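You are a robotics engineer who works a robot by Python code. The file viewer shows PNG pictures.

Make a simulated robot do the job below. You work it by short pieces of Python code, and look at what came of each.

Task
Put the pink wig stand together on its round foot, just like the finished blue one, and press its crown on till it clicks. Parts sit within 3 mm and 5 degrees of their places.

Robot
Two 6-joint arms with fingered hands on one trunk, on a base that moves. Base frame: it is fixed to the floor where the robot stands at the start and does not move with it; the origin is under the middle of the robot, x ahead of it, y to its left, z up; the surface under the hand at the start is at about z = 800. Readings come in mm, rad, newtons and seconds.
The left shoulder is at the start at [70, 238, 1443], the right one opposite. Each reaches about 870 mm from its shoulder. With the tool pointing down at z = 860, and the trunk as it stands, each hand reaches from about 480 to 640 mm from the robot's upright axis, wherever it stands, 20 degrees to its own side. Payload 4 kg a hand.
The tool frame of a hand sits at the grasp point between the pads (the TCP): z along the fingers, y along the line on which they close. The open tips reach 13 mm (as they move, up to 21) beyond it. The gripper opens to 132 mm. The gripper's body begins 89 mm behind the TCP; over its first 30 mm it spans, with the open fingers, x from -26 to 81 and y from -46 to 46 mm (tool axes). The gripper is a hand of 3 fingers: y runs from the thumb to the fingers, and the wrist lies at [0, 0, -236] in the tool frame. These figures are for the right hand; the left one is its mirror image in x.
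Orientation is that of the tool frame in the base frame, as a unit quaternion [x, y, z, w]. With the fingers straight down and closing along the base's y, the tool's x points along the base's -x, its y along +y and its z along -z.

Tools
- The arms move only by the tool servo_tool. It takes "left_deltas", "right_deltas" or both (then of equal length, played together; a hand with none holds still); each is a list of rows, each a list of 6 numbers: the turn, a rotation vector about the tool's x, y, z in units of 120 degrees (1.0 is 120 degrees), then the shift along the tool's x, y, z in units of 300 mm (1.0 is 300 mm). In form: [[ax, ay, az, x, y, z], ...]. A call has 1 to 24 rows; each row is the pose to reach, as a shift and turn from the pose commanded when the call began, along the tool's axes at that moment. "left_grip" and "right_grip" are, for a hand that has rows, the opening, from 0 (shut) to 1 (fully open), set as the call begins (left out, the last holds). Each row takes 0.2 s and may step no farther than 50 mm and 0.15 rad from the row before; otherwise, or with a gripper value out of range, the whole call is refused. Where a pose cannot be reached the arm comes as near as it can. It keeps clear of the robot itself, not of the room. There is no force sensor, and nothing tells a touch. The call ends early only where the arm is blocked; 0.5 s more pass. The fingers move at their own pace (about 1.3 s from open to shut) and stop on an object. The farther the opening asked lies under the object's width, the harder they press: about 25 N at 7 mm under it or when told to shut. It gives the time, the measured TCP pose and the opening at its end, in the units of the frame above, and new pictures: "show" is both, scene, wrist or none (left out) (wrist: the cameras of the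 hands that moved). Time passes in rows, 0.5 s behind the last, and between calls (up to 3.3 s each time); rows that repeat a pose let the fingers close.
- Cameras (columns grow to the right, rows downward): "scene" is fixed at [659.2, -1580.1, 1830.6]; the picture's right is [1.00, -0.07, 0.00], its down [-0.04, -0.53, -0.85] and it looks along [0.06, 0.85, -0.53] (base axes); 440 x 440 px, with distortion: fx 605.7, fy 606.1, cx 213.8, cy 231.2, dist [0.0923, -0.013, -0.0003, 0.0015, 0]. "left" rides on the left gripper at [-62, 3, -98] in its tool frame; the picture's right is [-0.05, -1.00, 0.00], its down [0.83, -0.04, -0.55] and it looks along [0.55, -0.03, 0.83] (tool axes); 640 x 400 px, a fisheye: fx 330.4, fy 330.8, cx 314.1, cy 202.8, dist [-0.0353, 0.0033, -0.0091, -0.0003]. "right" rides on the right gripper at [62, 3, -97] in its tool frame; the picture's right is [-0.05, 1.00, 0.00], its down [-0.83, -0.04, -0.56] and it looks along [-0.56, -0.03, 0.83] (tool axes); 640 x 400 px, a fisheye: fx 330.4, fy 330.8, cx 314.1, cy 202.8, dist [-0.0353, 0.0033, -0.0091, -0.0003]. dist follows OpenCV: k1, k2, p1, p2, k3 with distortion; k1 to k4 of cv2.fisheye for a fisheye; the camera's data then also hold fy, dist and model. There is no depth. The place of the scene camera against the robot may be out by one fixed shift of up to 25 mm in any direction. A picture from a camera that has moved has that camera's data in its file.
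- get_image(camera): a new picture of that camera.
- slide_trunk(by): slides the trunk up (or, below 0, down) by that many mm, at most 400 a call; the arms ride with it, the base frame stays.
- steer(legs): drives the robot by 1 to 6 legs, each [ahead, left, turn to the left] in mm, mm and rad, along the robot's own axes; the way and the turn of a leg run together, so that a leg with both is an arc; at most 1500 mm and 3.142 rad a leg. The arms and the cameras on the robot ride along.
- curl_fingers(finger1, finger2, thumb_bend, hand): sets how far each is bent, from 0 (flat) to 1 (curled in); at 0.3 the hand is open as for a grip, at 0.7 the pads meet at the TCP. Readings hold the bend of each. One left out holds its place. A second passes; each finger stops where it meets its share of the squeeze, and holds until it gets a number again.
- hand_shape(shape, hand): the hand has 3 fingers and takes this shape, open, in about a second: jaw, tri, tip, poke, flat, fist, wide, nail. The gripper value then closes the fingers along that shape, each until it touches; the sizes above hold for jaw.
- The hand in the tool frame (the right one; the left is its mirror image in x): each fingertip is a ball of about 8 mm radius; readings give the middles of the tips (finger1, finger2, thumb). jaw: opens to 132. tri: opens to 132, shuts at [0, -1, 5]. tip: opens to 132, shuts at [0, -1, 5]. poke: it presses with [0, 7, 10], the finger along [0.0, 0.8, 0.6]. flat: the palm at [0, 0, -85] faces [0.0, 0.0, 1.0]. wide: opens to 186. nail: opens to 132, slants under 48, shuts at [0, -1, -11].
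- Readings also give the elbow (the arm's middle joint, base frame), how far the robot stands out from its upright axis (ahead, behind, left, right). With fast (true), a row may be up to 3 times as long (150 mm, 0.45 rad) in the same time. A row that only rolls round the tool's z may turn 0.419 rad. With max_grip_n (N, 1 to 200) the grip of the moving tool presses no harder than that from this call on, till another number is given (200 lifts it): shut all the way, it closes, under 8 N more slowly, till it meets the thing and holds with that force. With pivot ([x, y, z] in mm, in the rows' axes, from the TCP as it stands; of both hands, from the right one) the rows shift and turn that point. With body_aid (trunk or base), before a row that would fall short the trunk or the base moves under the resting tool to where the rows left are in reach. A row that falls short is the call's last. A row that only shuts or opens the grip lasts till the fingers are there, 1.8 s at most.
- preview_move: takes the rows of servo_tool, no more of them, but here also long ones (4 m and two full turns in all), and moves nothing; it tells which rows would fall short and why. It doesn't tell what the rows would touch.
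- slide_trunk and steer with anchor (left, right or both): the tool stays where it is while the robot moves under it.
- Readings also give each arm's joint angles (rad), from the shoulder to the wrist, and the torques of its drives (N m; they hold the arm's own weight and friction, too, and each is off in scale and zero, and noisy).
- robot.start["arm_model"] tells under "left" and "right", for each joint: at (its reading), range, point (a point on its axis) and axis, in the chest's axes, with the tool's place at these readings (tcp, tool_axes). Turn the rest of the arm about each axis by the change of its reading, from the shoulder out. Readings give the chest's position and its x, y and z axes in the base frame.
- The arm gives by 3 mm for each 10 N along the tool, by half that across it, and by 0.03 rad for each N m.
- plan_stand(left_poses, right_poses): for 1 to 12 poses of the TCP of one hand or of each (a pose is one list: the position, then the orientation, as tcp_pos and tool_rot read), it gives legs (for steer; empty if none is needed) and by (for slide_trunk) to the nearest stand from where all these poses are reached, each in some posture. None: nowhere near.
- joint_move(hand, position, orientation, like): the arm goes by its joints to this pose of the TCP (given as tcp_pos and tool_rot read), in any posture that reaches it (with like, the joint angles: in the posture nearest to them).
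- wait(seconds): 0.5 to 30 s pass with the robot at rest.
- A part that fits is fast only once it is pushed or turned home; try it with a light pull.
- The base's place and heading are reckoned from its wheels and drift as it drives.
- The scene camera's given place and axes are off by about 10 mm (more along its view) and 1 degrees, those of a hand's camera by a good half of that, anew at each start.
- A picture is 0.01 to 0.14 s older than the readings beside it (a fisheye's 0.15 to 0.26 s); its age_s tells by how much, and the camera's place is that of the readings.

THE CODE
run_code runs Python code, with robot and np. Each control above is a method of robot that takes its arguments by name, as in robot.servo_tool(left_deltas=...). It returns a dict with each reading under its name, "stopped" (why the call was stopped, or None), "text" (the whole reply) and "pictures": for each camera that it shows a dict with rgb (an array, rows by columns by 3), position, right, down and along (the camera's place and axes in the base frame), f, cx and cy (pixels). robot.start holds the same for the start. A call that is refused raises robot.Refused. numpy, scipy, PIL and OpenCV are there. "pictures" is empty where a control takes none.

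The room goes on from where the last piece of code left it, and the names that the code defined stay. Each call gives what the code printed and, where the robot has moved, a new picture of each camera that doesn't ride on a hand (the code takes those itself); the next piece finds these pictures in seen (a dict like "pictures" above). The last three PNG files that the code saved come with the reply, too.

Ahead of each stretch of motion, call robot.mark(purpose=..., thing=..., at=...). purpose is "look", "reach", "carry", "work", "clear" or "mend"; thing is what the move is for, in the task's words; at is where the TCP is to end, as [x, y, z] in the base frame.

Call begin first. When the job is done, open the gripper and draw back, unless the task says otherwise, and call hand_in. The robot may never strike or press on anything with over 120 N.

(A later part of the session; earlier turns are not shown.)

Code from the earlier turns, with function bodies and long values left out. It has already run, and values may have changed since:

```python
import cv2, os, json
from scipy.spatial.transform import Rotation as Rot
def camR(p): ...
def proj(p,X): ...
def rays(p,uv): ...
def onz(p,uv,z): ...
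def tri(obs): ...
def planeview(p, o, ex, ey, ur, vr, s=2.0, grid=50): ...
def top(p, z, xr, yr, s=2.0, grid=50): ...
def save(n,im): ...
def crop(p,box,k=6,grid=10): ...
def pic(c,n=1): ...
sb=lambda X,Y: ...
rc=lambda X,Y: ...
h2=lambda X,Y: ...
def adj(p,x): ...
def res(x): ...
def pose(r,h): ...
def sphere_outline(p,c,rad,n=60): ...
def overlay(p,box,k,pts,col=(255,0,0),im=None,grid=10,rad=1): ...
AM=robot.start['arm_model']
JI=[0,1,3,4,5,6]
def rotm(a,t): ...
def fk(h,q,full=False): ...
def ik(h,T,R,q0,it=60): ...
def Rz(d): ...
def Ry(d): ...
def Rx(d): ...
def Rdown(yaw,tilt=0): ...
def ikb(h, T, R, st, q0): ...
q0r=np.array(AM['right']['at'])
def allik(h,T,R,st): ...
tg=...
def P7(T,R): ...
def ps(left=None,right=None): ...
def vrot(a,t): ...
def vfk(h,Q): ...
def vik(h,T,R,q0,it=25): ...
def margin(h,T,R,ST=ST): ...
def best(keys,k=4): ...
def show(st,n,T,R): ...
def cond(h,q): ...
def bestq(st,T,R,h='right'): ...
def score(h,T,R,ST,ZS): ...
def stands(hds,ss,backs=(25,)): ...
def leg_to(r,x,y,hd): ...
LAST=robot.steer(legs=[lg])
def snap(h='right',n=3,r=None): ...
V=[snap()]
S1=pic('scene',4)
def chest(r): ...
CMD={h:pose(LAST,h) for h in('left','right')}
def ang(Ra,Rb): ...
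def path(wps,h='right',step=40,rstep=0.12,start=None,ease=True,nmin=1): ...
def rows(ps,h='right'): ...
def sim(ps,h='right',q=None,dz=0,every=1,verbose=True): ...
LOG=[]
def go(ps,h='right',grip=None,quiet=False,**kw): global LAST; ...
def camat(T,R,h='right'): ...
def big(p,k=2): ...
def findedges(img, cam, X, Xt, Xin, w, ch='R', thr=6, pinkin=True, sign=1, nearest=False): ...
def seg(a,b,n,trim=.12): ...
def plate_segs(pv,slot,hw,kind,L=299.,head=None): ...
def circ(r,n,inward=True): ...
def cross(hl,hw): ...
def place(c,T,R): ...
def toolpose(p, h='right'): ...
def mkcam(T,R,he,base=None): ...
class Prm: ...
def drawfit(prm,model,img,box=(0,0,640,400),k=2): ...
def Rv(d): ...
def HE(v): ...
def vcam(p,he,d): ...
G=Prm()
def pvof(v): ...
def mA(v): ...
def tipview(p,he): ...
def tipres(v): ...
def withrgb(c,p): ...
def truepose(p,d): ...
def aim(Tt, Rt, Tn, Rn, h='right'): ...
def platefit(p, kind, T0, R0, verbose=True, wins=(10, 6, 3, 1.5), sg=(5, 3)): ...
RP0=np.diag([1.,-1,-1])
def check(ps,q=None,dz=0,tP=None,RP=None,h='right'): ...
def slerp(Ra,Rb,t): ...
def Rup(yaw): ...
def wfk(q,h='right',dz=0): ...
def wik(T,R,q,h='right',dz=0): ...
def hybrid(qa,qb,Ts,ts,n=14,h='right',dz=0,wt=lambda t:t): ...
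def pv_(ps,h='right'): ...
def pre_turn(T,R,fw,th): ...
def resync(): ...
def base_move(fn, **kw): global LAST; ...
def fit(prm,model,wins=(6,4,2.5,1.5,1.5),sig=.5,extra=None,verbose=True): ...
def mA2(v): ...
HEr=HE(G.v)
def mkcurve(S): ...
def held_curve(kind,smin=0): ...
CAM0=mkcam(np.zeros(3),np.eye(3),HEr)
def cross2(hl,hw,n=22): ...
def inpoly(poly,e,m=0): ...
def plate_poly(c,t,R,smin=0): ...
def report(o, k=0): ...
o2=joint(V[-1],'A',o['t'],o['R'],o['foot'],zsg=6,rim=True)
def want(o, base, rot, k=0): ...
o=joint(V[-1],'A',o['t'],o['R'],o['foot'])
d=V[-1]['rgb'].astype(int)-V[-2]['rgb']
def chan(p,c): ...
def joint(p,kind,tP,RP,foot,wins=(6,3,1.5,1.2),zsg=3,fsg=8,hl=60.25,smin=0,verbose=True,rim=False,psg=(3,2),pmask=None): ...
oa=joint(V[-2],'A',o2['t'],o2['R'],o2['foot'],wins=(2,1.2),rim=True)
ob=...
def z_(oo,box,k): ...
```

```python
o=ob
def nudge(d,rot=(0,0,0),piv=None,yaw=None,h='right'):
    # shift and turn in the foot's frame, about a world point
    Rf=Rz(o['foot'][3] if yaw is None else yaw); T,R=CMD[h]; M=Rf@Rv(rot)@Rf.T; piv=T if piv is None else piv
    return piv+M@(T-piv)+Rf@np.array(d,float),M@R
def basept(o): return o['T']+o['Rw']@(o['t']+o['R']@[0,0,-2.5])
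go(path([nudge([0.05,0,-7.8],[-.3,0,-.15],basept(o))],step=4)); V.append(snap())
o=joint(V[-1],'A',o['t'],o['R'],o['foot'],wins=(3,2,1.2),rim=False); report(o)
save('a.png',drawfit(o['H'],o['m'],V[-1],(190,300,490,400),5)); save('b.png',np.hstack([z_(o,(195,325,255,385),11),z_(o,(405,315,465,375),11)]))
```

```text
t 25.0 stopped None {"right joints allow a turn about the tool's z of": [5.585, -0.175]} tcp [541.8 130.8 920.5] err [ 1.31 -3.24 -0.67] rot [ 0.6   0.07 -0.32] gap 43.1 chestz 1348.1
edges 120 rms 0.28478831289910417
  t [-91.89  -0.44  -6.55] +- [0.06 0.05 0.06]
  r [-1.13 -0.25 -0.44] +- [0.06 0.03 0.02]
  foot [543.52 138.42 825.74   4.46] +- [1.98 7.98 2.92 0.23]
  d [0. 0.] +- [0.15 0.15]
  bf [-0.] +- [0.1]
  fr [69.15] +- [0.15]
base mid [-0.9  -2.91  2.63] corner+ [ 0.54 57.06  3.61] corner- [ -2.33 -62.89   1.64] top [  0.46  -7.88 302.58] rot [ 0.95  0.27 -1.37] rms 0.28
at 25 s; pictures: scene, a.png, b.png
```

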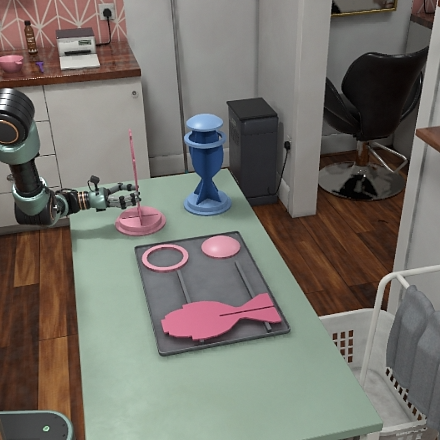

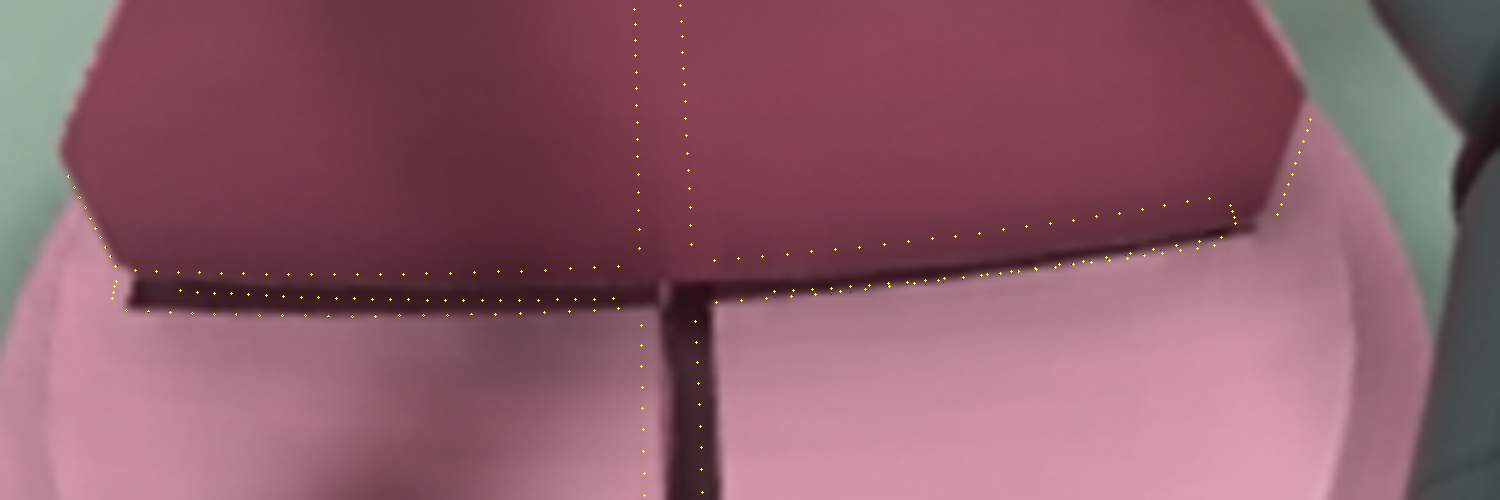

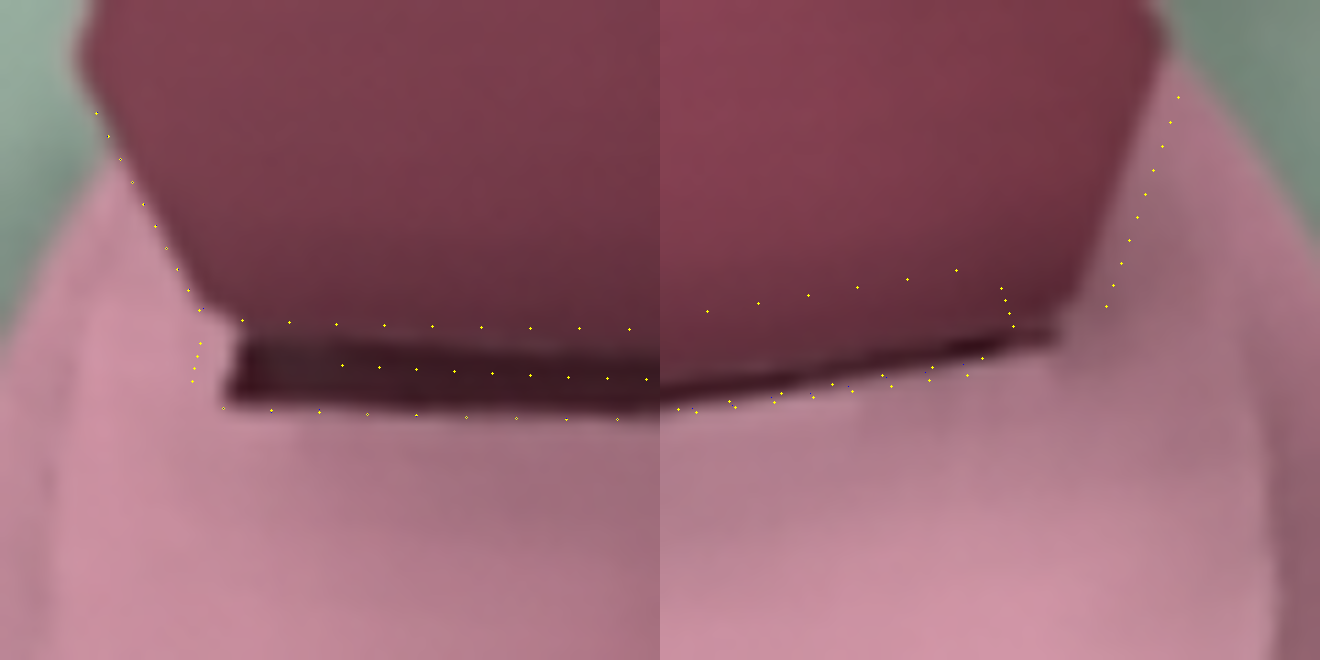

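```python
def held(p,kind,tP,RP,wins=(6,3,1.5,1.2),smin=1,verbose=True,mask=None):
    H=Prm(); H.add('t',tP,3); H.add('r',[0,0,0],2); hc=held_curve(kind,smin)
    m=lambda v:[(p,CAM0,place(hc,v['t'],Rv(v['r'])@RP),dict(ch='C' if W[0]>2 else 'Y',sign=1 if W[0]>2 else 0,thr=3,**({'mask':mask} if mask else {})))]
    W=[0]
    for w in wins:
        W[0]=w if w>2 else 0; fit(H,m,wins=(w,),sig=.25,verbose=False)
    R=Rv(H.v['r'])@RP
    if verbose: print('held t',H.v['t'],'r',np.degrees(Rot.from_matrix(R@RP0.T).as_rotvec()),'n',H.n,'rms %.2f'%H.rms)
    return H.v['t'],R
for p in V[-4:]: t_,R_=held(p,'A',ob['t'],ob['R'])
p=V[-1]; print(p['position'],toolpose(p)[0],p['read']['right_tcp_pos'],p['read']['right_fingertips'],V[-2]['read']['right_fingertips'])
p2=snap(); t_,R_=held(p2,'A',t_,R_)
o=joint(p2,'A',t_,R_,ob['foot']+[0,-2.3,0,0],wins=(3,2,1.2),rim=False,smin=1,psg=(.1,.05)); report(o)
save('a.png',drawfit(o['H'],o['m'],p2,(190,300,490,400),5))
d=p2['rgb'].astype(int)-V[-2]['rgb']; save('b.png',cv2.resize(np.clip(128+3*d,0,255).astype(np.uint8),None,fx=2,fy=2))
```

```text
held t [-91.32  -0.55  -5.87] r [ 0.93 -3.65 -0.69] n 88 rms 0.32
held t [-91.8   -0.46  -6.44] r [ 0.91 -4.12 -0.8 ] n 91 rms 0.22
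held t [-91.73  -0.49  -5.9 ] r [ 0.8  -3.7  -0.82] n 86 rms 0.24
held t [-91.83  -0.86  -4.97] r [ 0.3  -3.22 -0.93] n 88 rms 0.24
[440.4 121.  975.9] [541.23 131.46 920.42] [541.8, 130.8, 920.5] [[11.8, 28.3, 4.7], [-11.1, 29.4, 4.7], [0.2, -29.7, 3.8]] [[12.0, 29.5, 4.0], [-11.1, 29.4, 4.7], [0.2, -28.8, 3.5]]
held t [-91.76  -0.9   -4.97] r [ 0.25 -3.18 -0.92] n 88 rms 0.25
edges 150 rms 0.2291320781657677
  t [-91.83  -0.87  -5.1 ] +- [0.05 0.04 0.05]
  r [ 0.02 -0.06  0.01] +- [0.04 0.03 0.01]
  foot [543.44 136.52 826.02   4.32] +- [0.36 0.2  0.38 0.1 ]
  d [ 0.02 -0.  ] +- [0.14 0.15]
  bf [-0.07] +- [0.06]
  fr [69.15] +- [0.15]
base mid [ 0.79 -0.59  2.55] corner+ [ 1.45 59.4   3.84] corner- [  0.14 -60.57   1.25] top [ -1.66  -7.02 302.47] rot [ 1.23 -0.46 -0.63] rms 0.23
at 25 s; pictures: a.png, b.png
```

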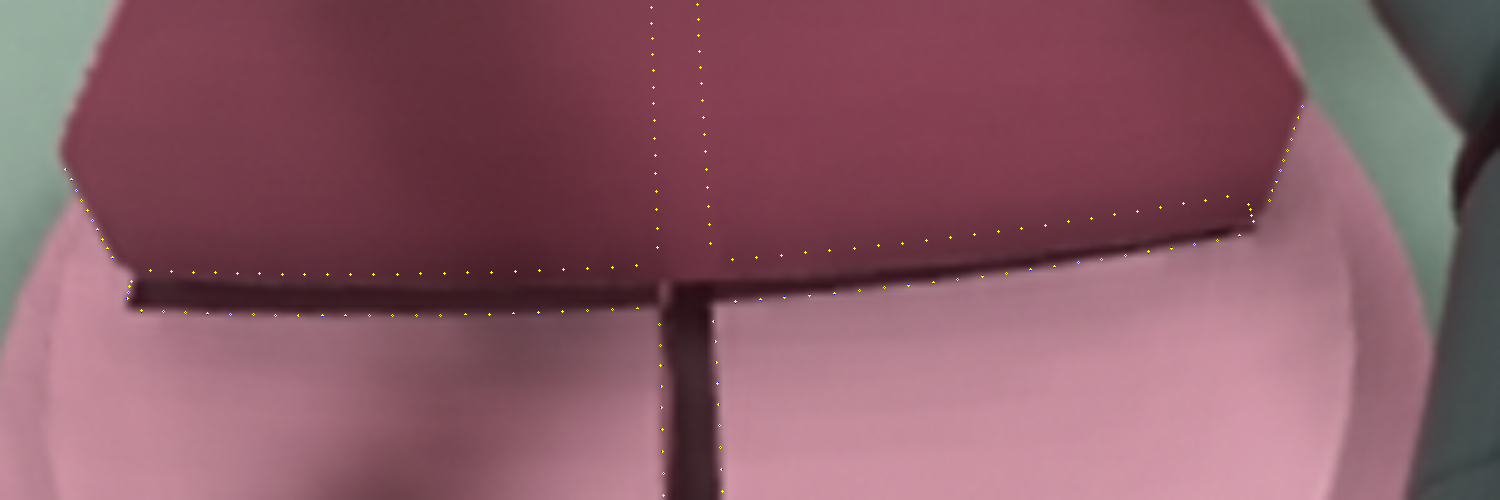

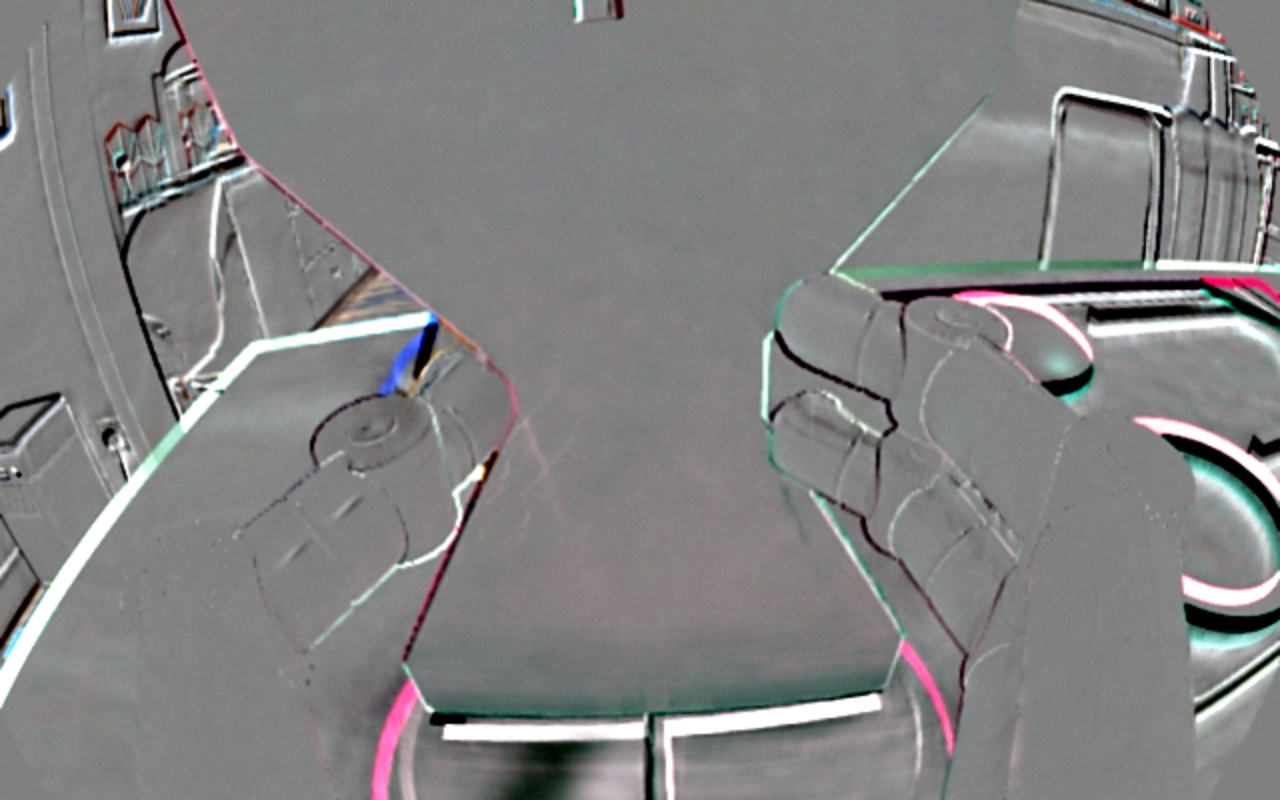

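```python
for oo,(cm,rd) in zip((ob,o),LOG[-2:]):
    Rf=Rz(oo['foot'][3]); print('tool in foot',Rf.T@(oo['T']-oo['foot'][:3]),np.degrees(Rot.from_matrix(Rf.T@oo['Rw']@Rup(0).T).as_rotvec()),'cmd',cm[0],np.degrees(Rot.from_matrix(Rz(-4.1)@cm[1]@Rup(0).T).as_rotvec()),rd['right_joint torques'],rd['right_joint angles'])
print(V[-3]['read']['right_joint torques'])
Sx=pic('scene',4); save('a.png',np.hstack([crop(S1,(105,190,175,240),9,0),crop(Sx,(105,190,175,240),9,0)]))
save('b.png',crop(p2,(190,320,490,400),5,0))
```

```text
tool in foot [ -2.82  -4.72 102.6 ] [ 2.68 -3.8  -0.53] cmd [540.49 133.55 928.94] [ 1.93 -3.75 -0.3 ] [12.53, -0.41, -0.47, 5.02, -1.03, -0.31, -0.1] [0.284, -0.079, 0.0, 0.935, -1.759, -1.464, -2.742]
tool in foot [-2.59 -4.88 94.4 ] [ 2.13 -3.7  -0.94] cmd [540.49 134.04 921.17] [ 1.62 -3.76 -0.44] [13.69, 0.04, -0.39, 4.73, -1.08, -0.4, 0.03] [0.297, -0.077, 0.0, 0.89, -1.759, -1.47, -2.71]
[13.01, -0.16, -0.63, 4.71, -1.22, -0.18, -0.05]
at 25 s; pictures: a.png, b.png
```

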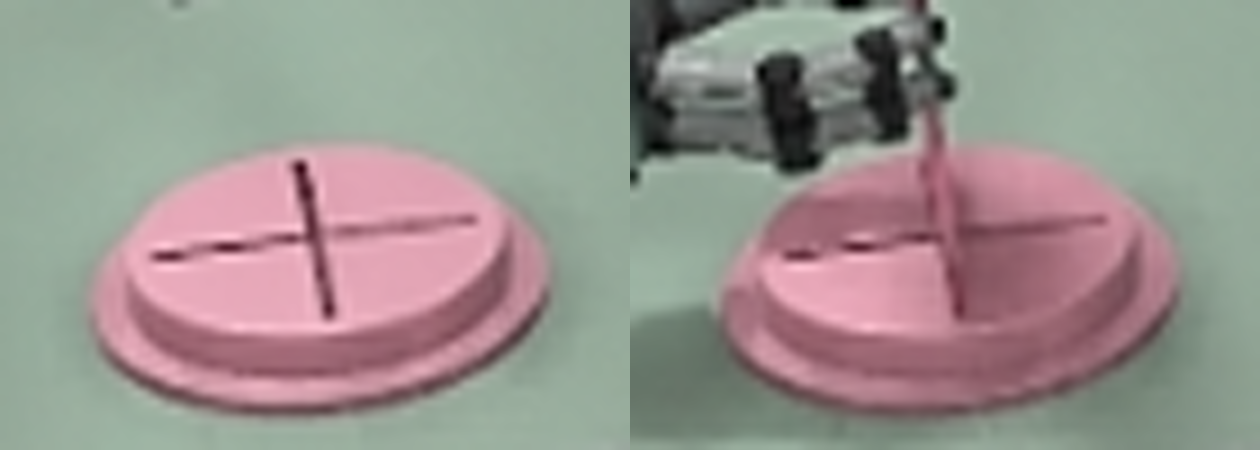

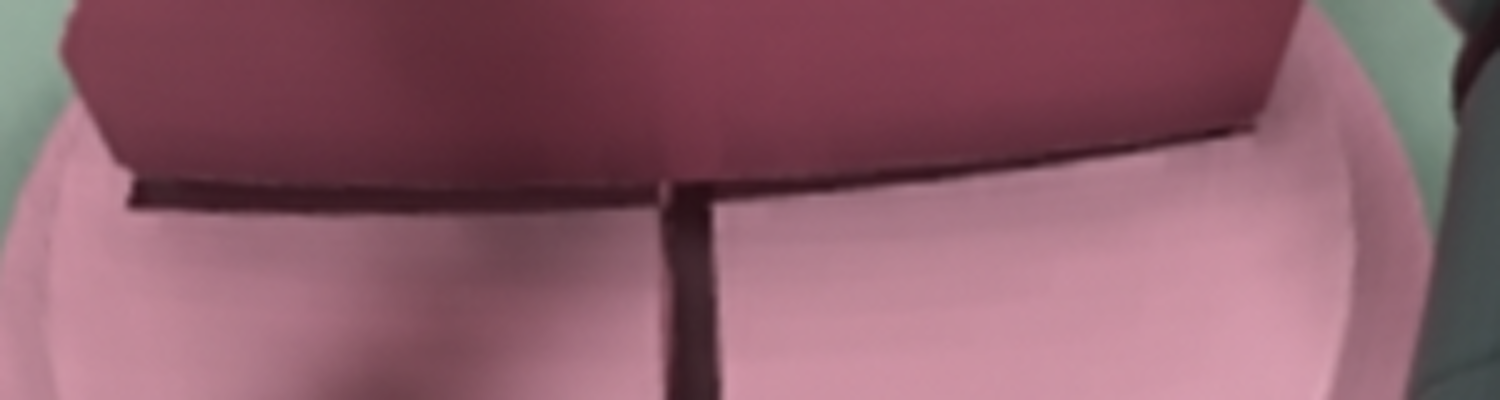

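```python
robot.mark(purpose='work',thing='pink plate into the slot of the foot',at=[540,136,895])
def ppt(o,s,w): return o['T']+o['Rw']@(o['t']+o['R']@[s,w,-2.5])
a=nudge([-0.15,0.45,-0.3],[0,0,.55],ppt(o,0,-60))
go([a,a,(a[0]+[0,0,-1.5],a[1]),(a[0]+[0,0,-3.2],a[1])]); V.append(snap())
def look(o,kind='A',smin=3,k=0,dy=(0,)):
    p=V[-1]; t_,R_=held(p,kind,o['t'],o['R'],smin=smin)
    n=joint(p,kind,t_,R_,o['foot'],wins=(7,5,3,2,1.2),rim=False,smin=smin,psg=(.02,.01),verbose=False); print('foot',n['foot']); report(n,k)
    save('a.png',drawfit(n['H'],n['m'],p,(190,290,490,400),5)); save('b.png',crop(p,(190,290,490,400),5,0)); return n
o1=o; o=look(o)
```

```text
t 26.1 stopped None {"right joints allow a turn about the tool's z of": [5.585, -0.175]} tcp [541.3 133.6 917.6] err [ 1.55 -0.8  -0.07] rot [ 0.42  0.23 -0.39] gap 43.1 chestz 1348.1
held t [-92.05  -0.81  -4.48] r [ 0.36 -3.02 -0.94] n 87 rms 0.24
foot [544.17 137.89 826.43   4.14]
base mid [ 0.18  0.1  -1.13] corner+ [ 0.08 60.08  0.11] corner- [  0.27 -59.89  -2.36] top [ -2.91  -6.09 298.79] rot [ 1.18 -0.59  0.08] rms 0.26
at 26 s; pictures: scene, a.png, b.png
```

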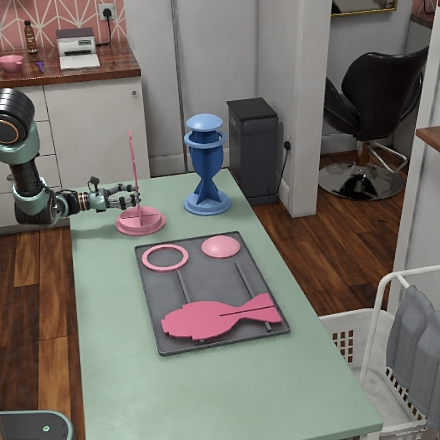

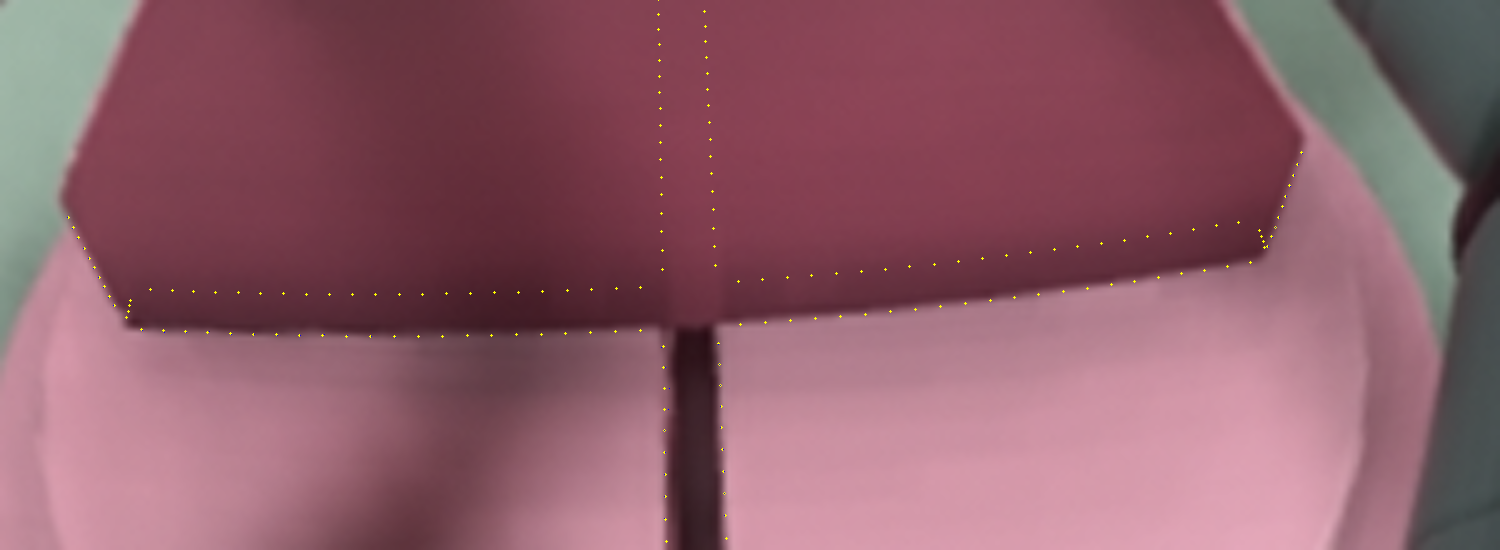

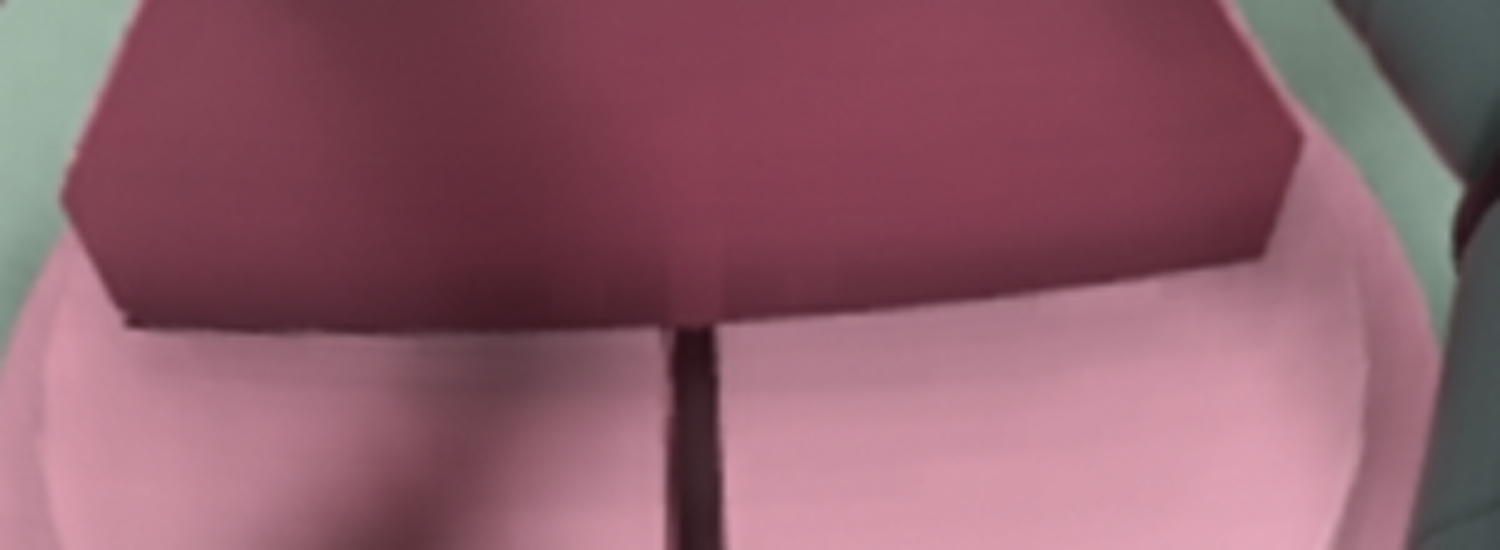

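```python
pv0=ppt(o,0,0)
ps_=[nudge([0,0,-2],[-.7,.2,0],pv0),nudge([0,0,-5],[-1.1,.4,0],pv0),nudge([0,0,-9],[-1.1,.4,0],pv0),nudge([0,0,-13],[-1.1,.4,0],pv0),nudge([0,0,-16.5],[-1.1,.4,0],pv0)]
go(ps_); V.append(snap()); print(LAST['right_joint torques'],LAST['right_fingertips'])
o=look(o,smin=19)
```

```text
t 27.7 stopped None {"right joints allow a turn about the tool's z of": [5.585, -0.349]} tcp [540.  136.6 899.8] err [-0.27  0.38 -1.44] rot [ 0.41  0.02 -0.42] gap 43.1 chestz 1348.1
[14.05, -0.65, -0.33, 4.51, -1.1, -0.31, -0.03] [[11.8, 28.3, 4.7], [-11.1, 29.4, 4.7], [0.2, -29.7, 3.8]]
held t [-91.66   0.48  -4.79] r [-2.02 -2.91 -1.95] n 64 rms 0.26
foot [540.76 138.39 827.62   4.26]
base mid [  1.92  -0.89 -19.34] corner+ [  4.48  59.04 -20.24] corner- [ -0.65 -60.83 -18.45] top [ -0.09   3.67 280.62] rot [-0.86 -0.4  -2.45] rms 0.23
at 28 s; pictures: scene, a.png, b.png
```

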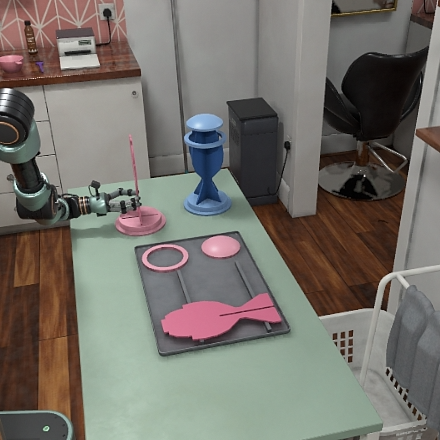

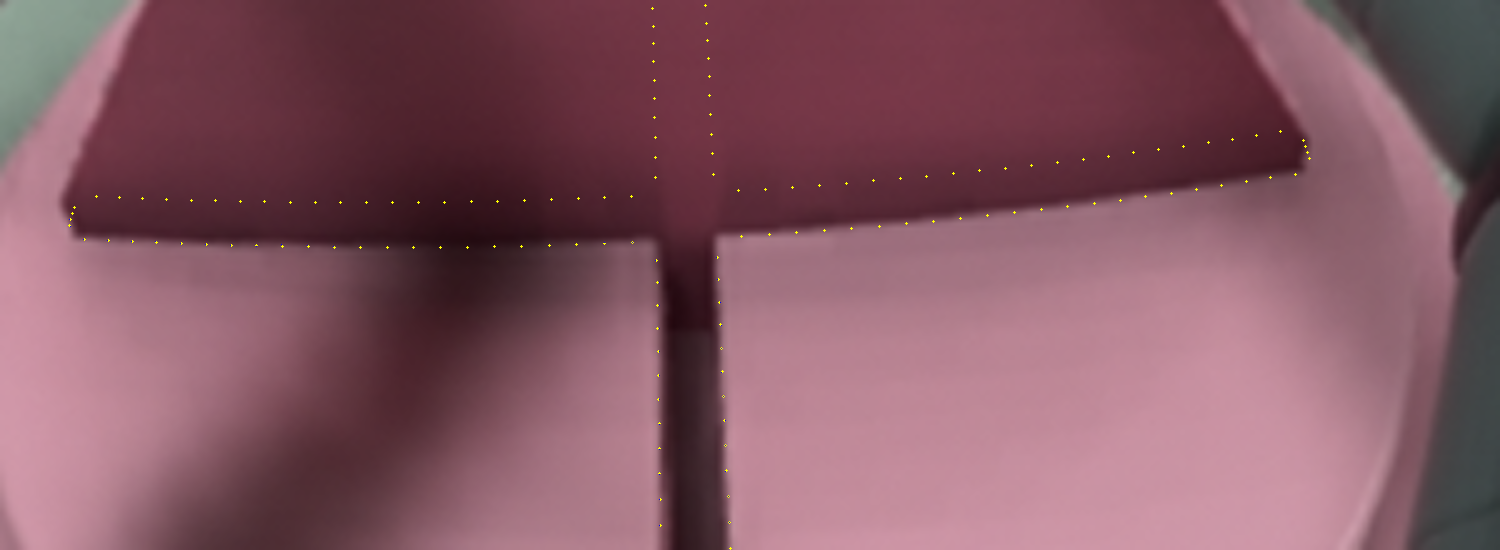

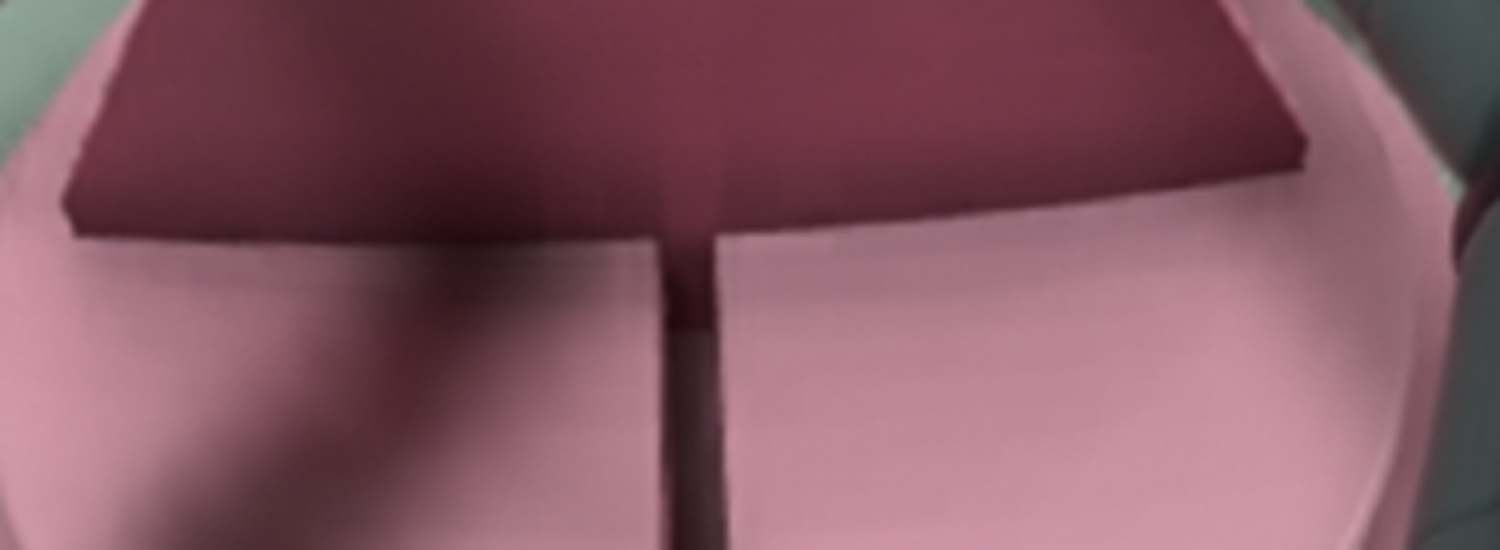

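```python
go([nudge([0,0,-3]),nudge([0,0,-5.5])]); V.append(snap()); print(LAST['right_joint torques'],LAST['right_fingertips'])
save('a.png',np.vstack([crop(V[-2],(190,290,490,380),5,0),crop(V[-1],(190,290,490,380),5,0)])); save('b.png',big(V[-1]))
```

```text
t 28.5 stopped None {"right joints allow a turn about the tool's z of": [5.585, -0.349]} tcp [541.3 135.4 898.7] err [ 1.03 -0.82  2.96] rot [ 0.41 -0.3  -0.26] gap 42.9 chestz 1347.9
[10.4, -1.09, -0.47, 2.59, 0.33, 0.33, 0.05] [[12.7, 27.5, 4.0], [-11.1, 29.4, 4.7], [0.2, -29.7, 3.8]]
at 29 s; pictures: scene, a.png, b.png
```

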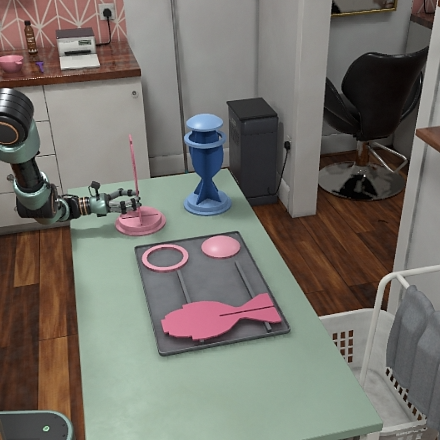

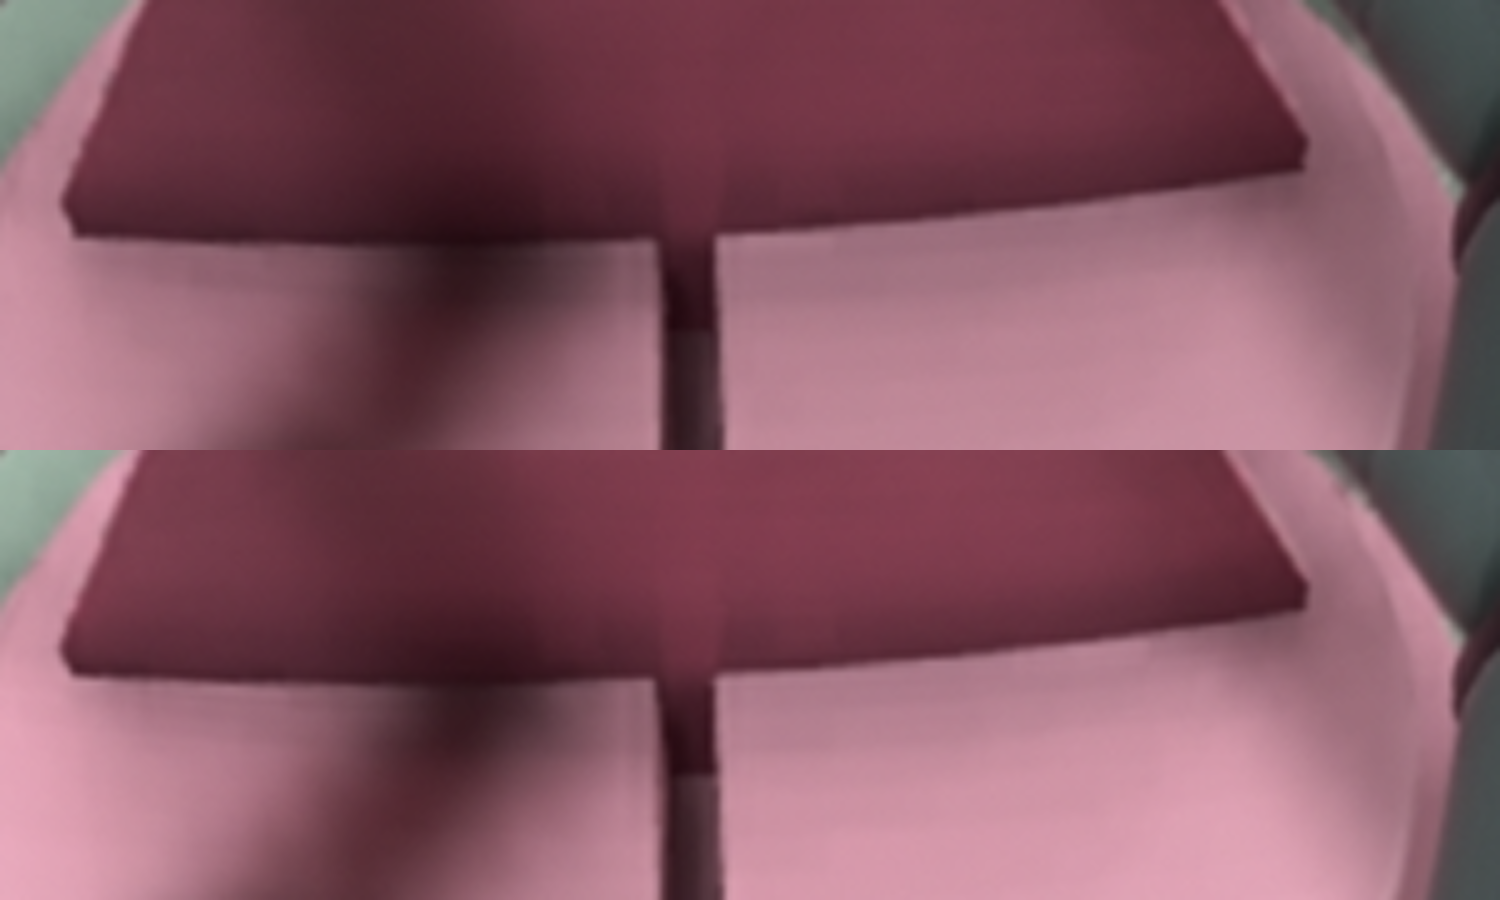

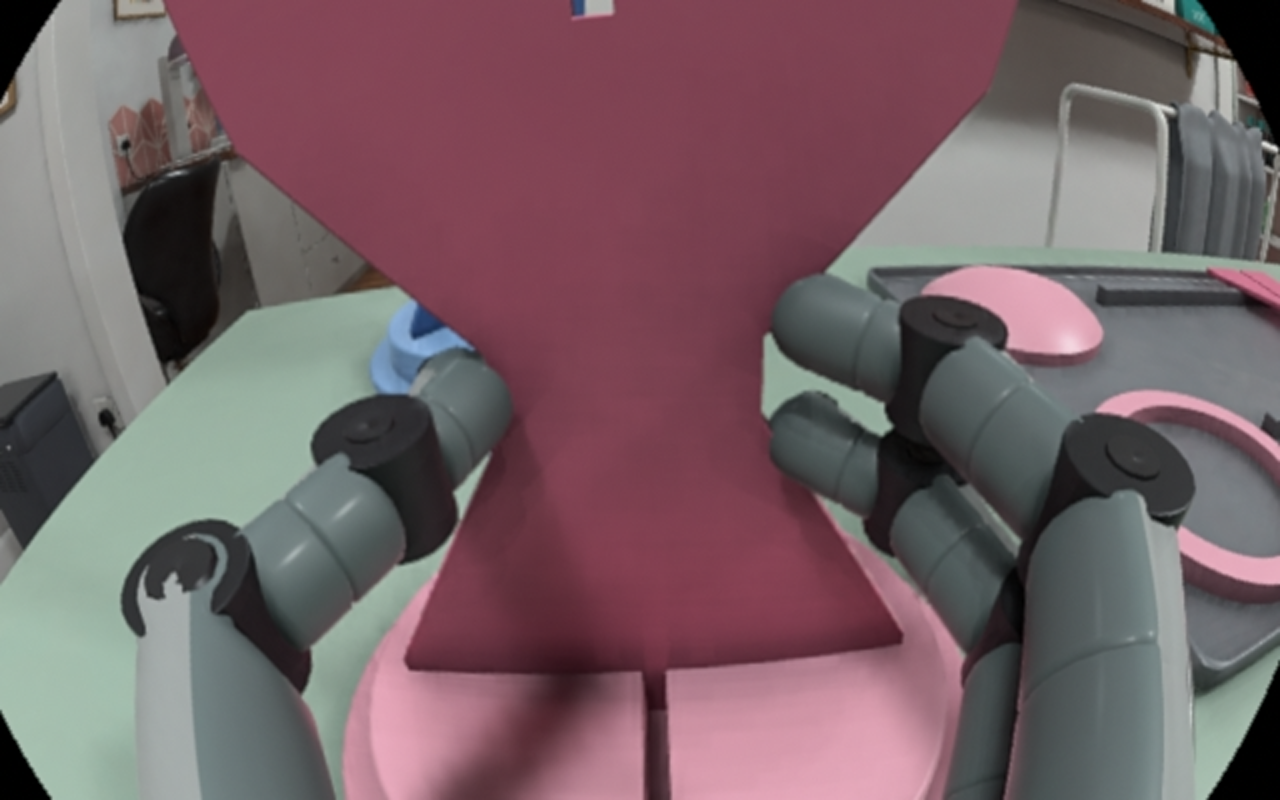

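```python
v=G.v; c0=withrgb(vcam(V[0],HEr,v['d0']),V[0]); c1=withrgb(vcam(V[1],HEr,v['d1']),V[1])
ims=[]
for c in(c0,c1):
    d=c['position'][:2]-v['foot'][:2]; d/=np.linalg.norm(d); d=np.r_[d,0]
    ims.append(planeview(c,v['foot'][:3]+69.2*d,np.cross([0,0,1],d),[0,0,-1],(-15,15),(-10,55),14,5))
save('a.png',np.hstack(ims))
save('b.png',np.vstack([crop(V[1],(230,290,370,370),8,0),crop(V[0],(110,245,250,345),8,0)]))
```

```text
at 29 s; pictures: a.png, b.png
```

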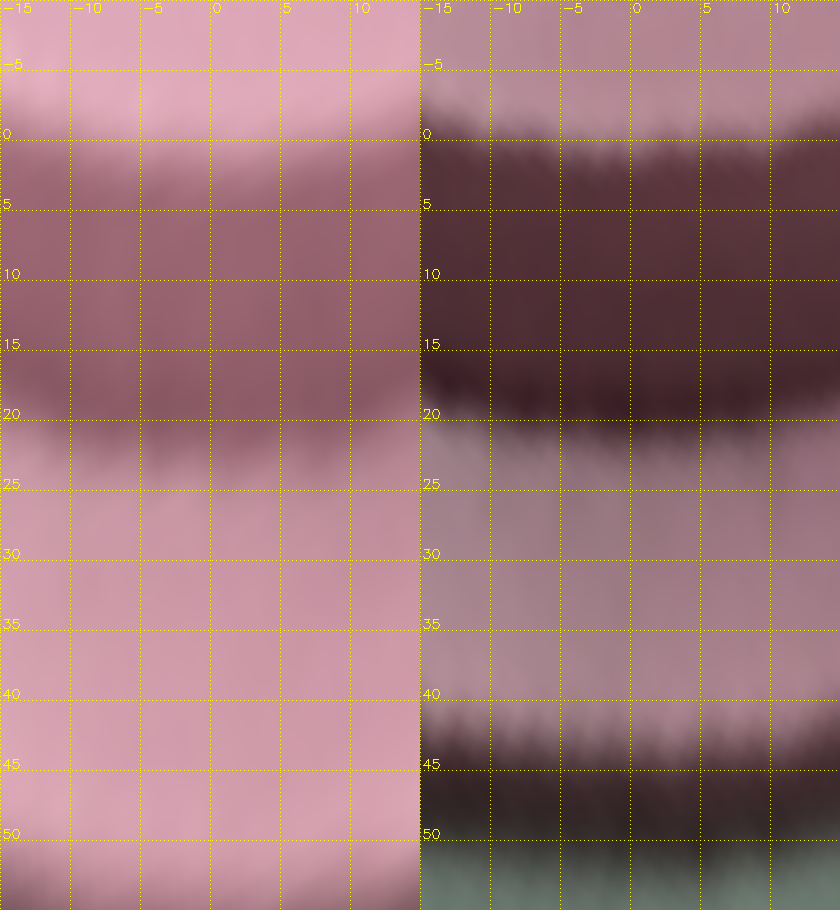

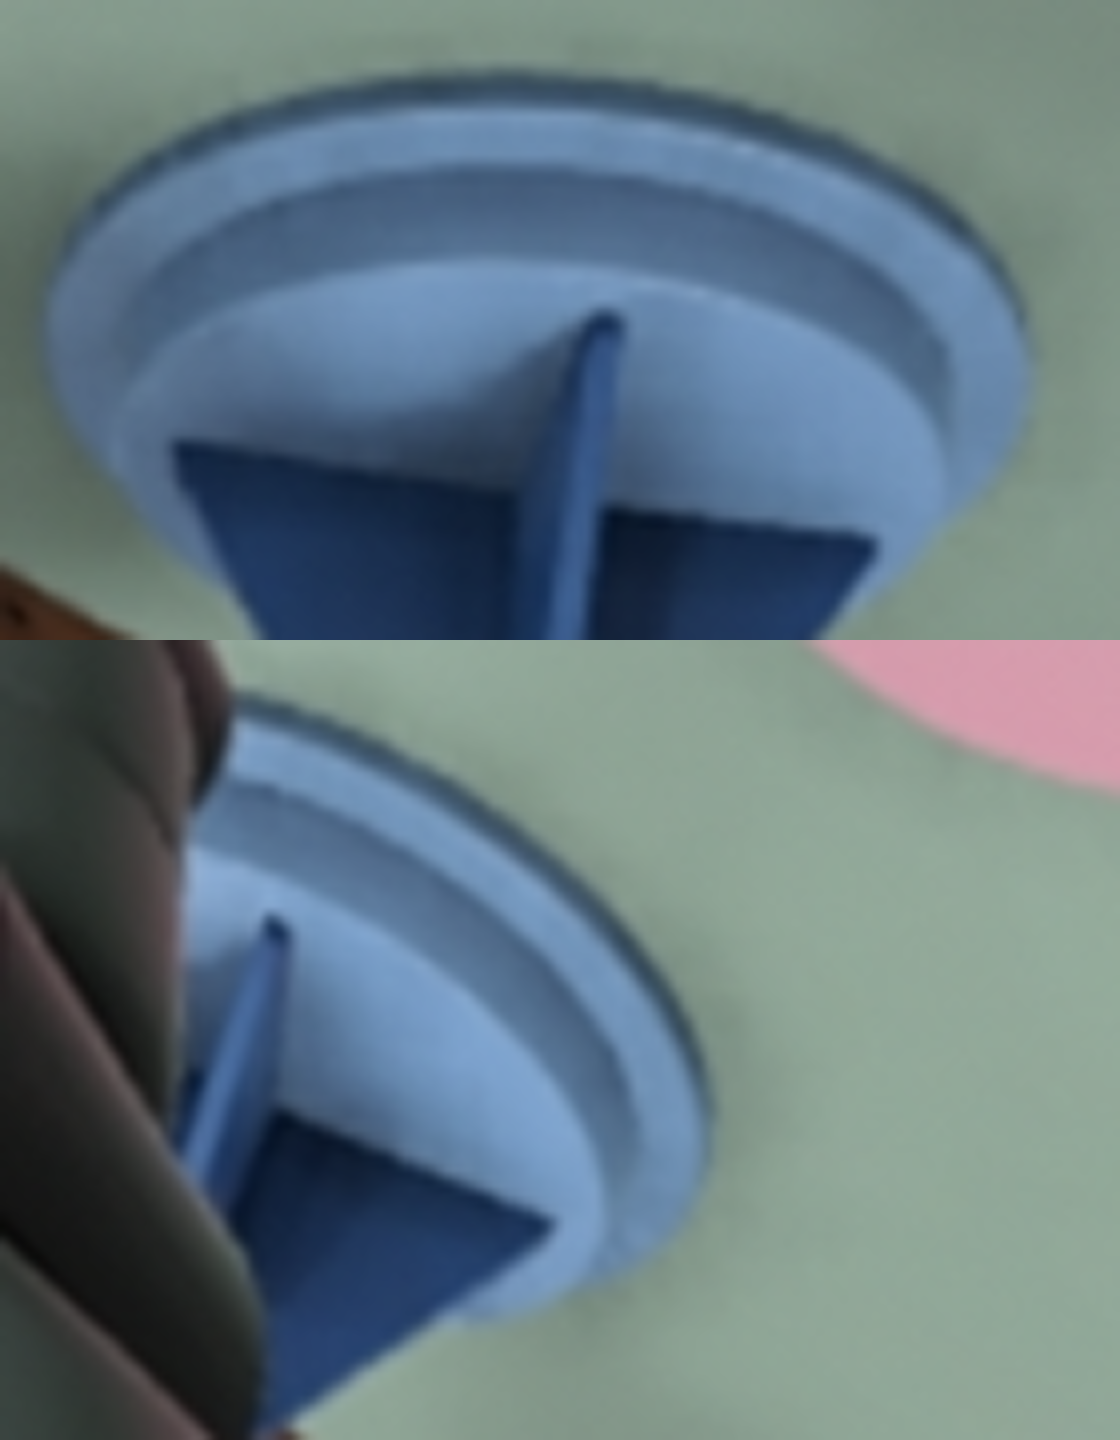

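```python
E_=onz(c0,[h2(848,0),h2(945,310),h2(980,605)],803); print(E_)
nT=Rz(6.8)[:2,0]; dT=float(np.mean(E_[:,:2]@nT)); print(E_[:,:2]@nT, 'now',dT-nT@[48.5,-329], 155*(np.cos(np.radians(82.4-6.8))+np.sin(np.radians(82.4-6.8)))+80)
def stands(hds,ss,backs=(25,)):
    o=[]
    for hd in hds:
        ps_=np.radians(hd-6.8); sup=155*(abs(np.cos(ps_))+abs(np.sin(ps_)))+80
        for s in ss:
            for back in backs:
                c=nT*(dT-sup-back)+np.array([-nT[1],nT[0]])*s; o.append([c[0],c[1],hd,back])
    return np.array(o)
def score(h,T,R,ST,ZS):
    S=np.array([[*s[:3],z] for s in ST for z in ZS]); Rb=vrot([0,0,1],np.radians(S[:,2])).transpose(0,2,1)
    Tc=np.einsum('nij,nj->ni',Rb,np.array(T,float)-S[:,[0,1,3]])-[4,0,0]; Rc_=Rb@R; best=np.full(len(S),-1.)
    rg=np.array(AM[h]['range']); rg[1,0]=-.17; mir=np.array([1,1,1,1,-1,1,-1]) if h=='left' else np.ones(7)
    for sd in [q0r,np.array([.3,.3,0,1.5,1.5,-1.2,1.0]),np.array([.3,.3,0,1.5,1.0,-1.2,-1.0])]:
        Q,e,pts=vik(h,Tc,Rc_,sd*mir); _,_,_,ax=vfk(h,Q)
        c=np.linalg.svd(np.cross(ax[:,:3],pts[:,4:5]-pts[:,:3]))[1][:,-1]
        m=np.minimum(np.minimum(np.minimum(Q-rg[:,0],rg[:,1]-Q)[:,JI].min(1),c/300),np.abs(Q[:,5])/2)
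        ok=(e<1)&(pts[:,2,2]+S[:,3]>920)&(np.hypot(pts[:,4,0],pts[:,4,1])>250)
        best=np.maximum(best,np.where(ok,m,-1))
    return best.reshape(len(ST),len(ZS))
FOOT=np.array([543.5,138,826,4.2])
tg.update(pickB=([800,-401,827],Rdown(6.8)),preB=([770,-385,900],Rdown(6.8)),Y_hi=([543.5,138,1225],Rup(94.2)),Y_lo=([543.5,138,897],Rup(94.2)),
  ring=([615,-99,815],Rdown(52)),crown=([779,-65,815],Rdown(52)),top=([543.5,138,1140],Rdown(49)),ringon=([543.5,138,1045],Rdown(49)))
ZS=np.arange(1170,1491,40)
ST=stands(range(25,66,5),range(-420,-149,30),(35,))
Rr={n:score('right',*tg[n],ST,ZS) for n in ['pickB','preB','Y_hi','Y_lo']}
m=np.min(list(Rr.values()),0)
O={n:score('right',*tg[n],ST,ZS) for n in ['ring','crown','top']}
mo=np.min([O[n].max(1) for n in O],0)
for i in list(np.argsort(-m.max(1))[:5])+list(np.argsort(-np.minimum(m.max(1),mo*1.5))[:6]): print(ST[i],ZS[m[i].argmax()],round(m[i].max(),2),[float(round(Rr[k][i,m[i].argmax()],2)) for k in Rr],[(int(ZS[O[n][i].argmax()]),float(round(O[n][i].max(),2))) for n in O])
```

```text
[[331.15 -14.02 803.  ]
 [310.15 153.7  803.  ]
 [279.58 433.48 803.  ]]
[327.16 326.16 328.94] now 318.21735079478646 268.6773224854903
[  23.21 -238.93   45.     35.  ] 1250 0.27 [0.29, 0.29, 0.35, 0.27] [(1370, 0.35), (1170, 0.2), (1490, -0.09)]
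[  32.68 -328.44   55.     35.  ] 1330 0.26 [0.28, 0.26, 0.4, 0.28] [(1370, 0.4), (1170, 0.18), (1490, 0.02)]
[  28.89 -298.68   50.     35.  ] 1290 0.25 [0.3, 0.29, 0.33, 0.25] [(1370, 0.35), (1170, 0.15), (1490, -0.04)]
[  36.23 -358.23   55.     35.  ] 1290 0.25 [0.31, 0.25, 0.32, 0.25] [(1330, 0.36), (1170, -1.0), (1330, 0.0)]
[  19.18 -178.99   40.     35.  ] 1250 0.24 [0.24, 0.3, 0.39, 0.29] [(1370, 0.36), (1170, 0.23), (1490, -0.14)]
[  34.56 -328.22   60.     35.  ] 1370 0.19 [0.24, 0.19, 0.34, 0.21] [(1370, 0.46), (1170, 0.25), (1490, 0.12)]
[  25.57 -268.86   55.     35.  ] 1370 0.18 [0.18, 0.24, 0.36, 0.26] [(1370, 0.45), (1210, 0.27), (1490, 0.08)]
[  31.01 -298.43   60.     35.  ] 1370 0.1 [0.21, 0.1, 0.31, 0.27] [(1370, 0.46), (1210, 0.29), (1490, 0.09)]
[  45.19 -387.37   65.     35.  ] 1370 0.09 [0.26, 0.09, 0.32, 0.09] [(1370, 0.45), (1170, 0.23), (1490, 0.16)]
[  38.12 -358.01   60.     35.  ] 1370 0.08 [0.25, 0.25, 0.36, 0.08] [(1370, 0.45), (1170, 0.21), (1490, 0.09)]
[  29.13 -298.65   55.     35.  ] 1370 0.2 [0.2, 0.28, 0.39, 0.2] [(1370, 0.45), (1170, 0.26), (1490, 0.05)]
at 29 s; pictures: none, as the robot has not moved
```

```python
pl=pic('left',2); bx,by,bh=LAST['robot x, y, heading']; Rb=Rz(np.degrees(bh))
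def inrob(X): return ((X-[bx,by,0])@Rb)[:,:2]
ims=[planeview(pl,[bx,by,z],-Rb[:,1],-Rb[:,0],(-350,450),(-400,350),1,50) for z in(60,270)]
save('a.png',np.hstack(ims))
```

```text
at 29 s; pictures: a.png
```

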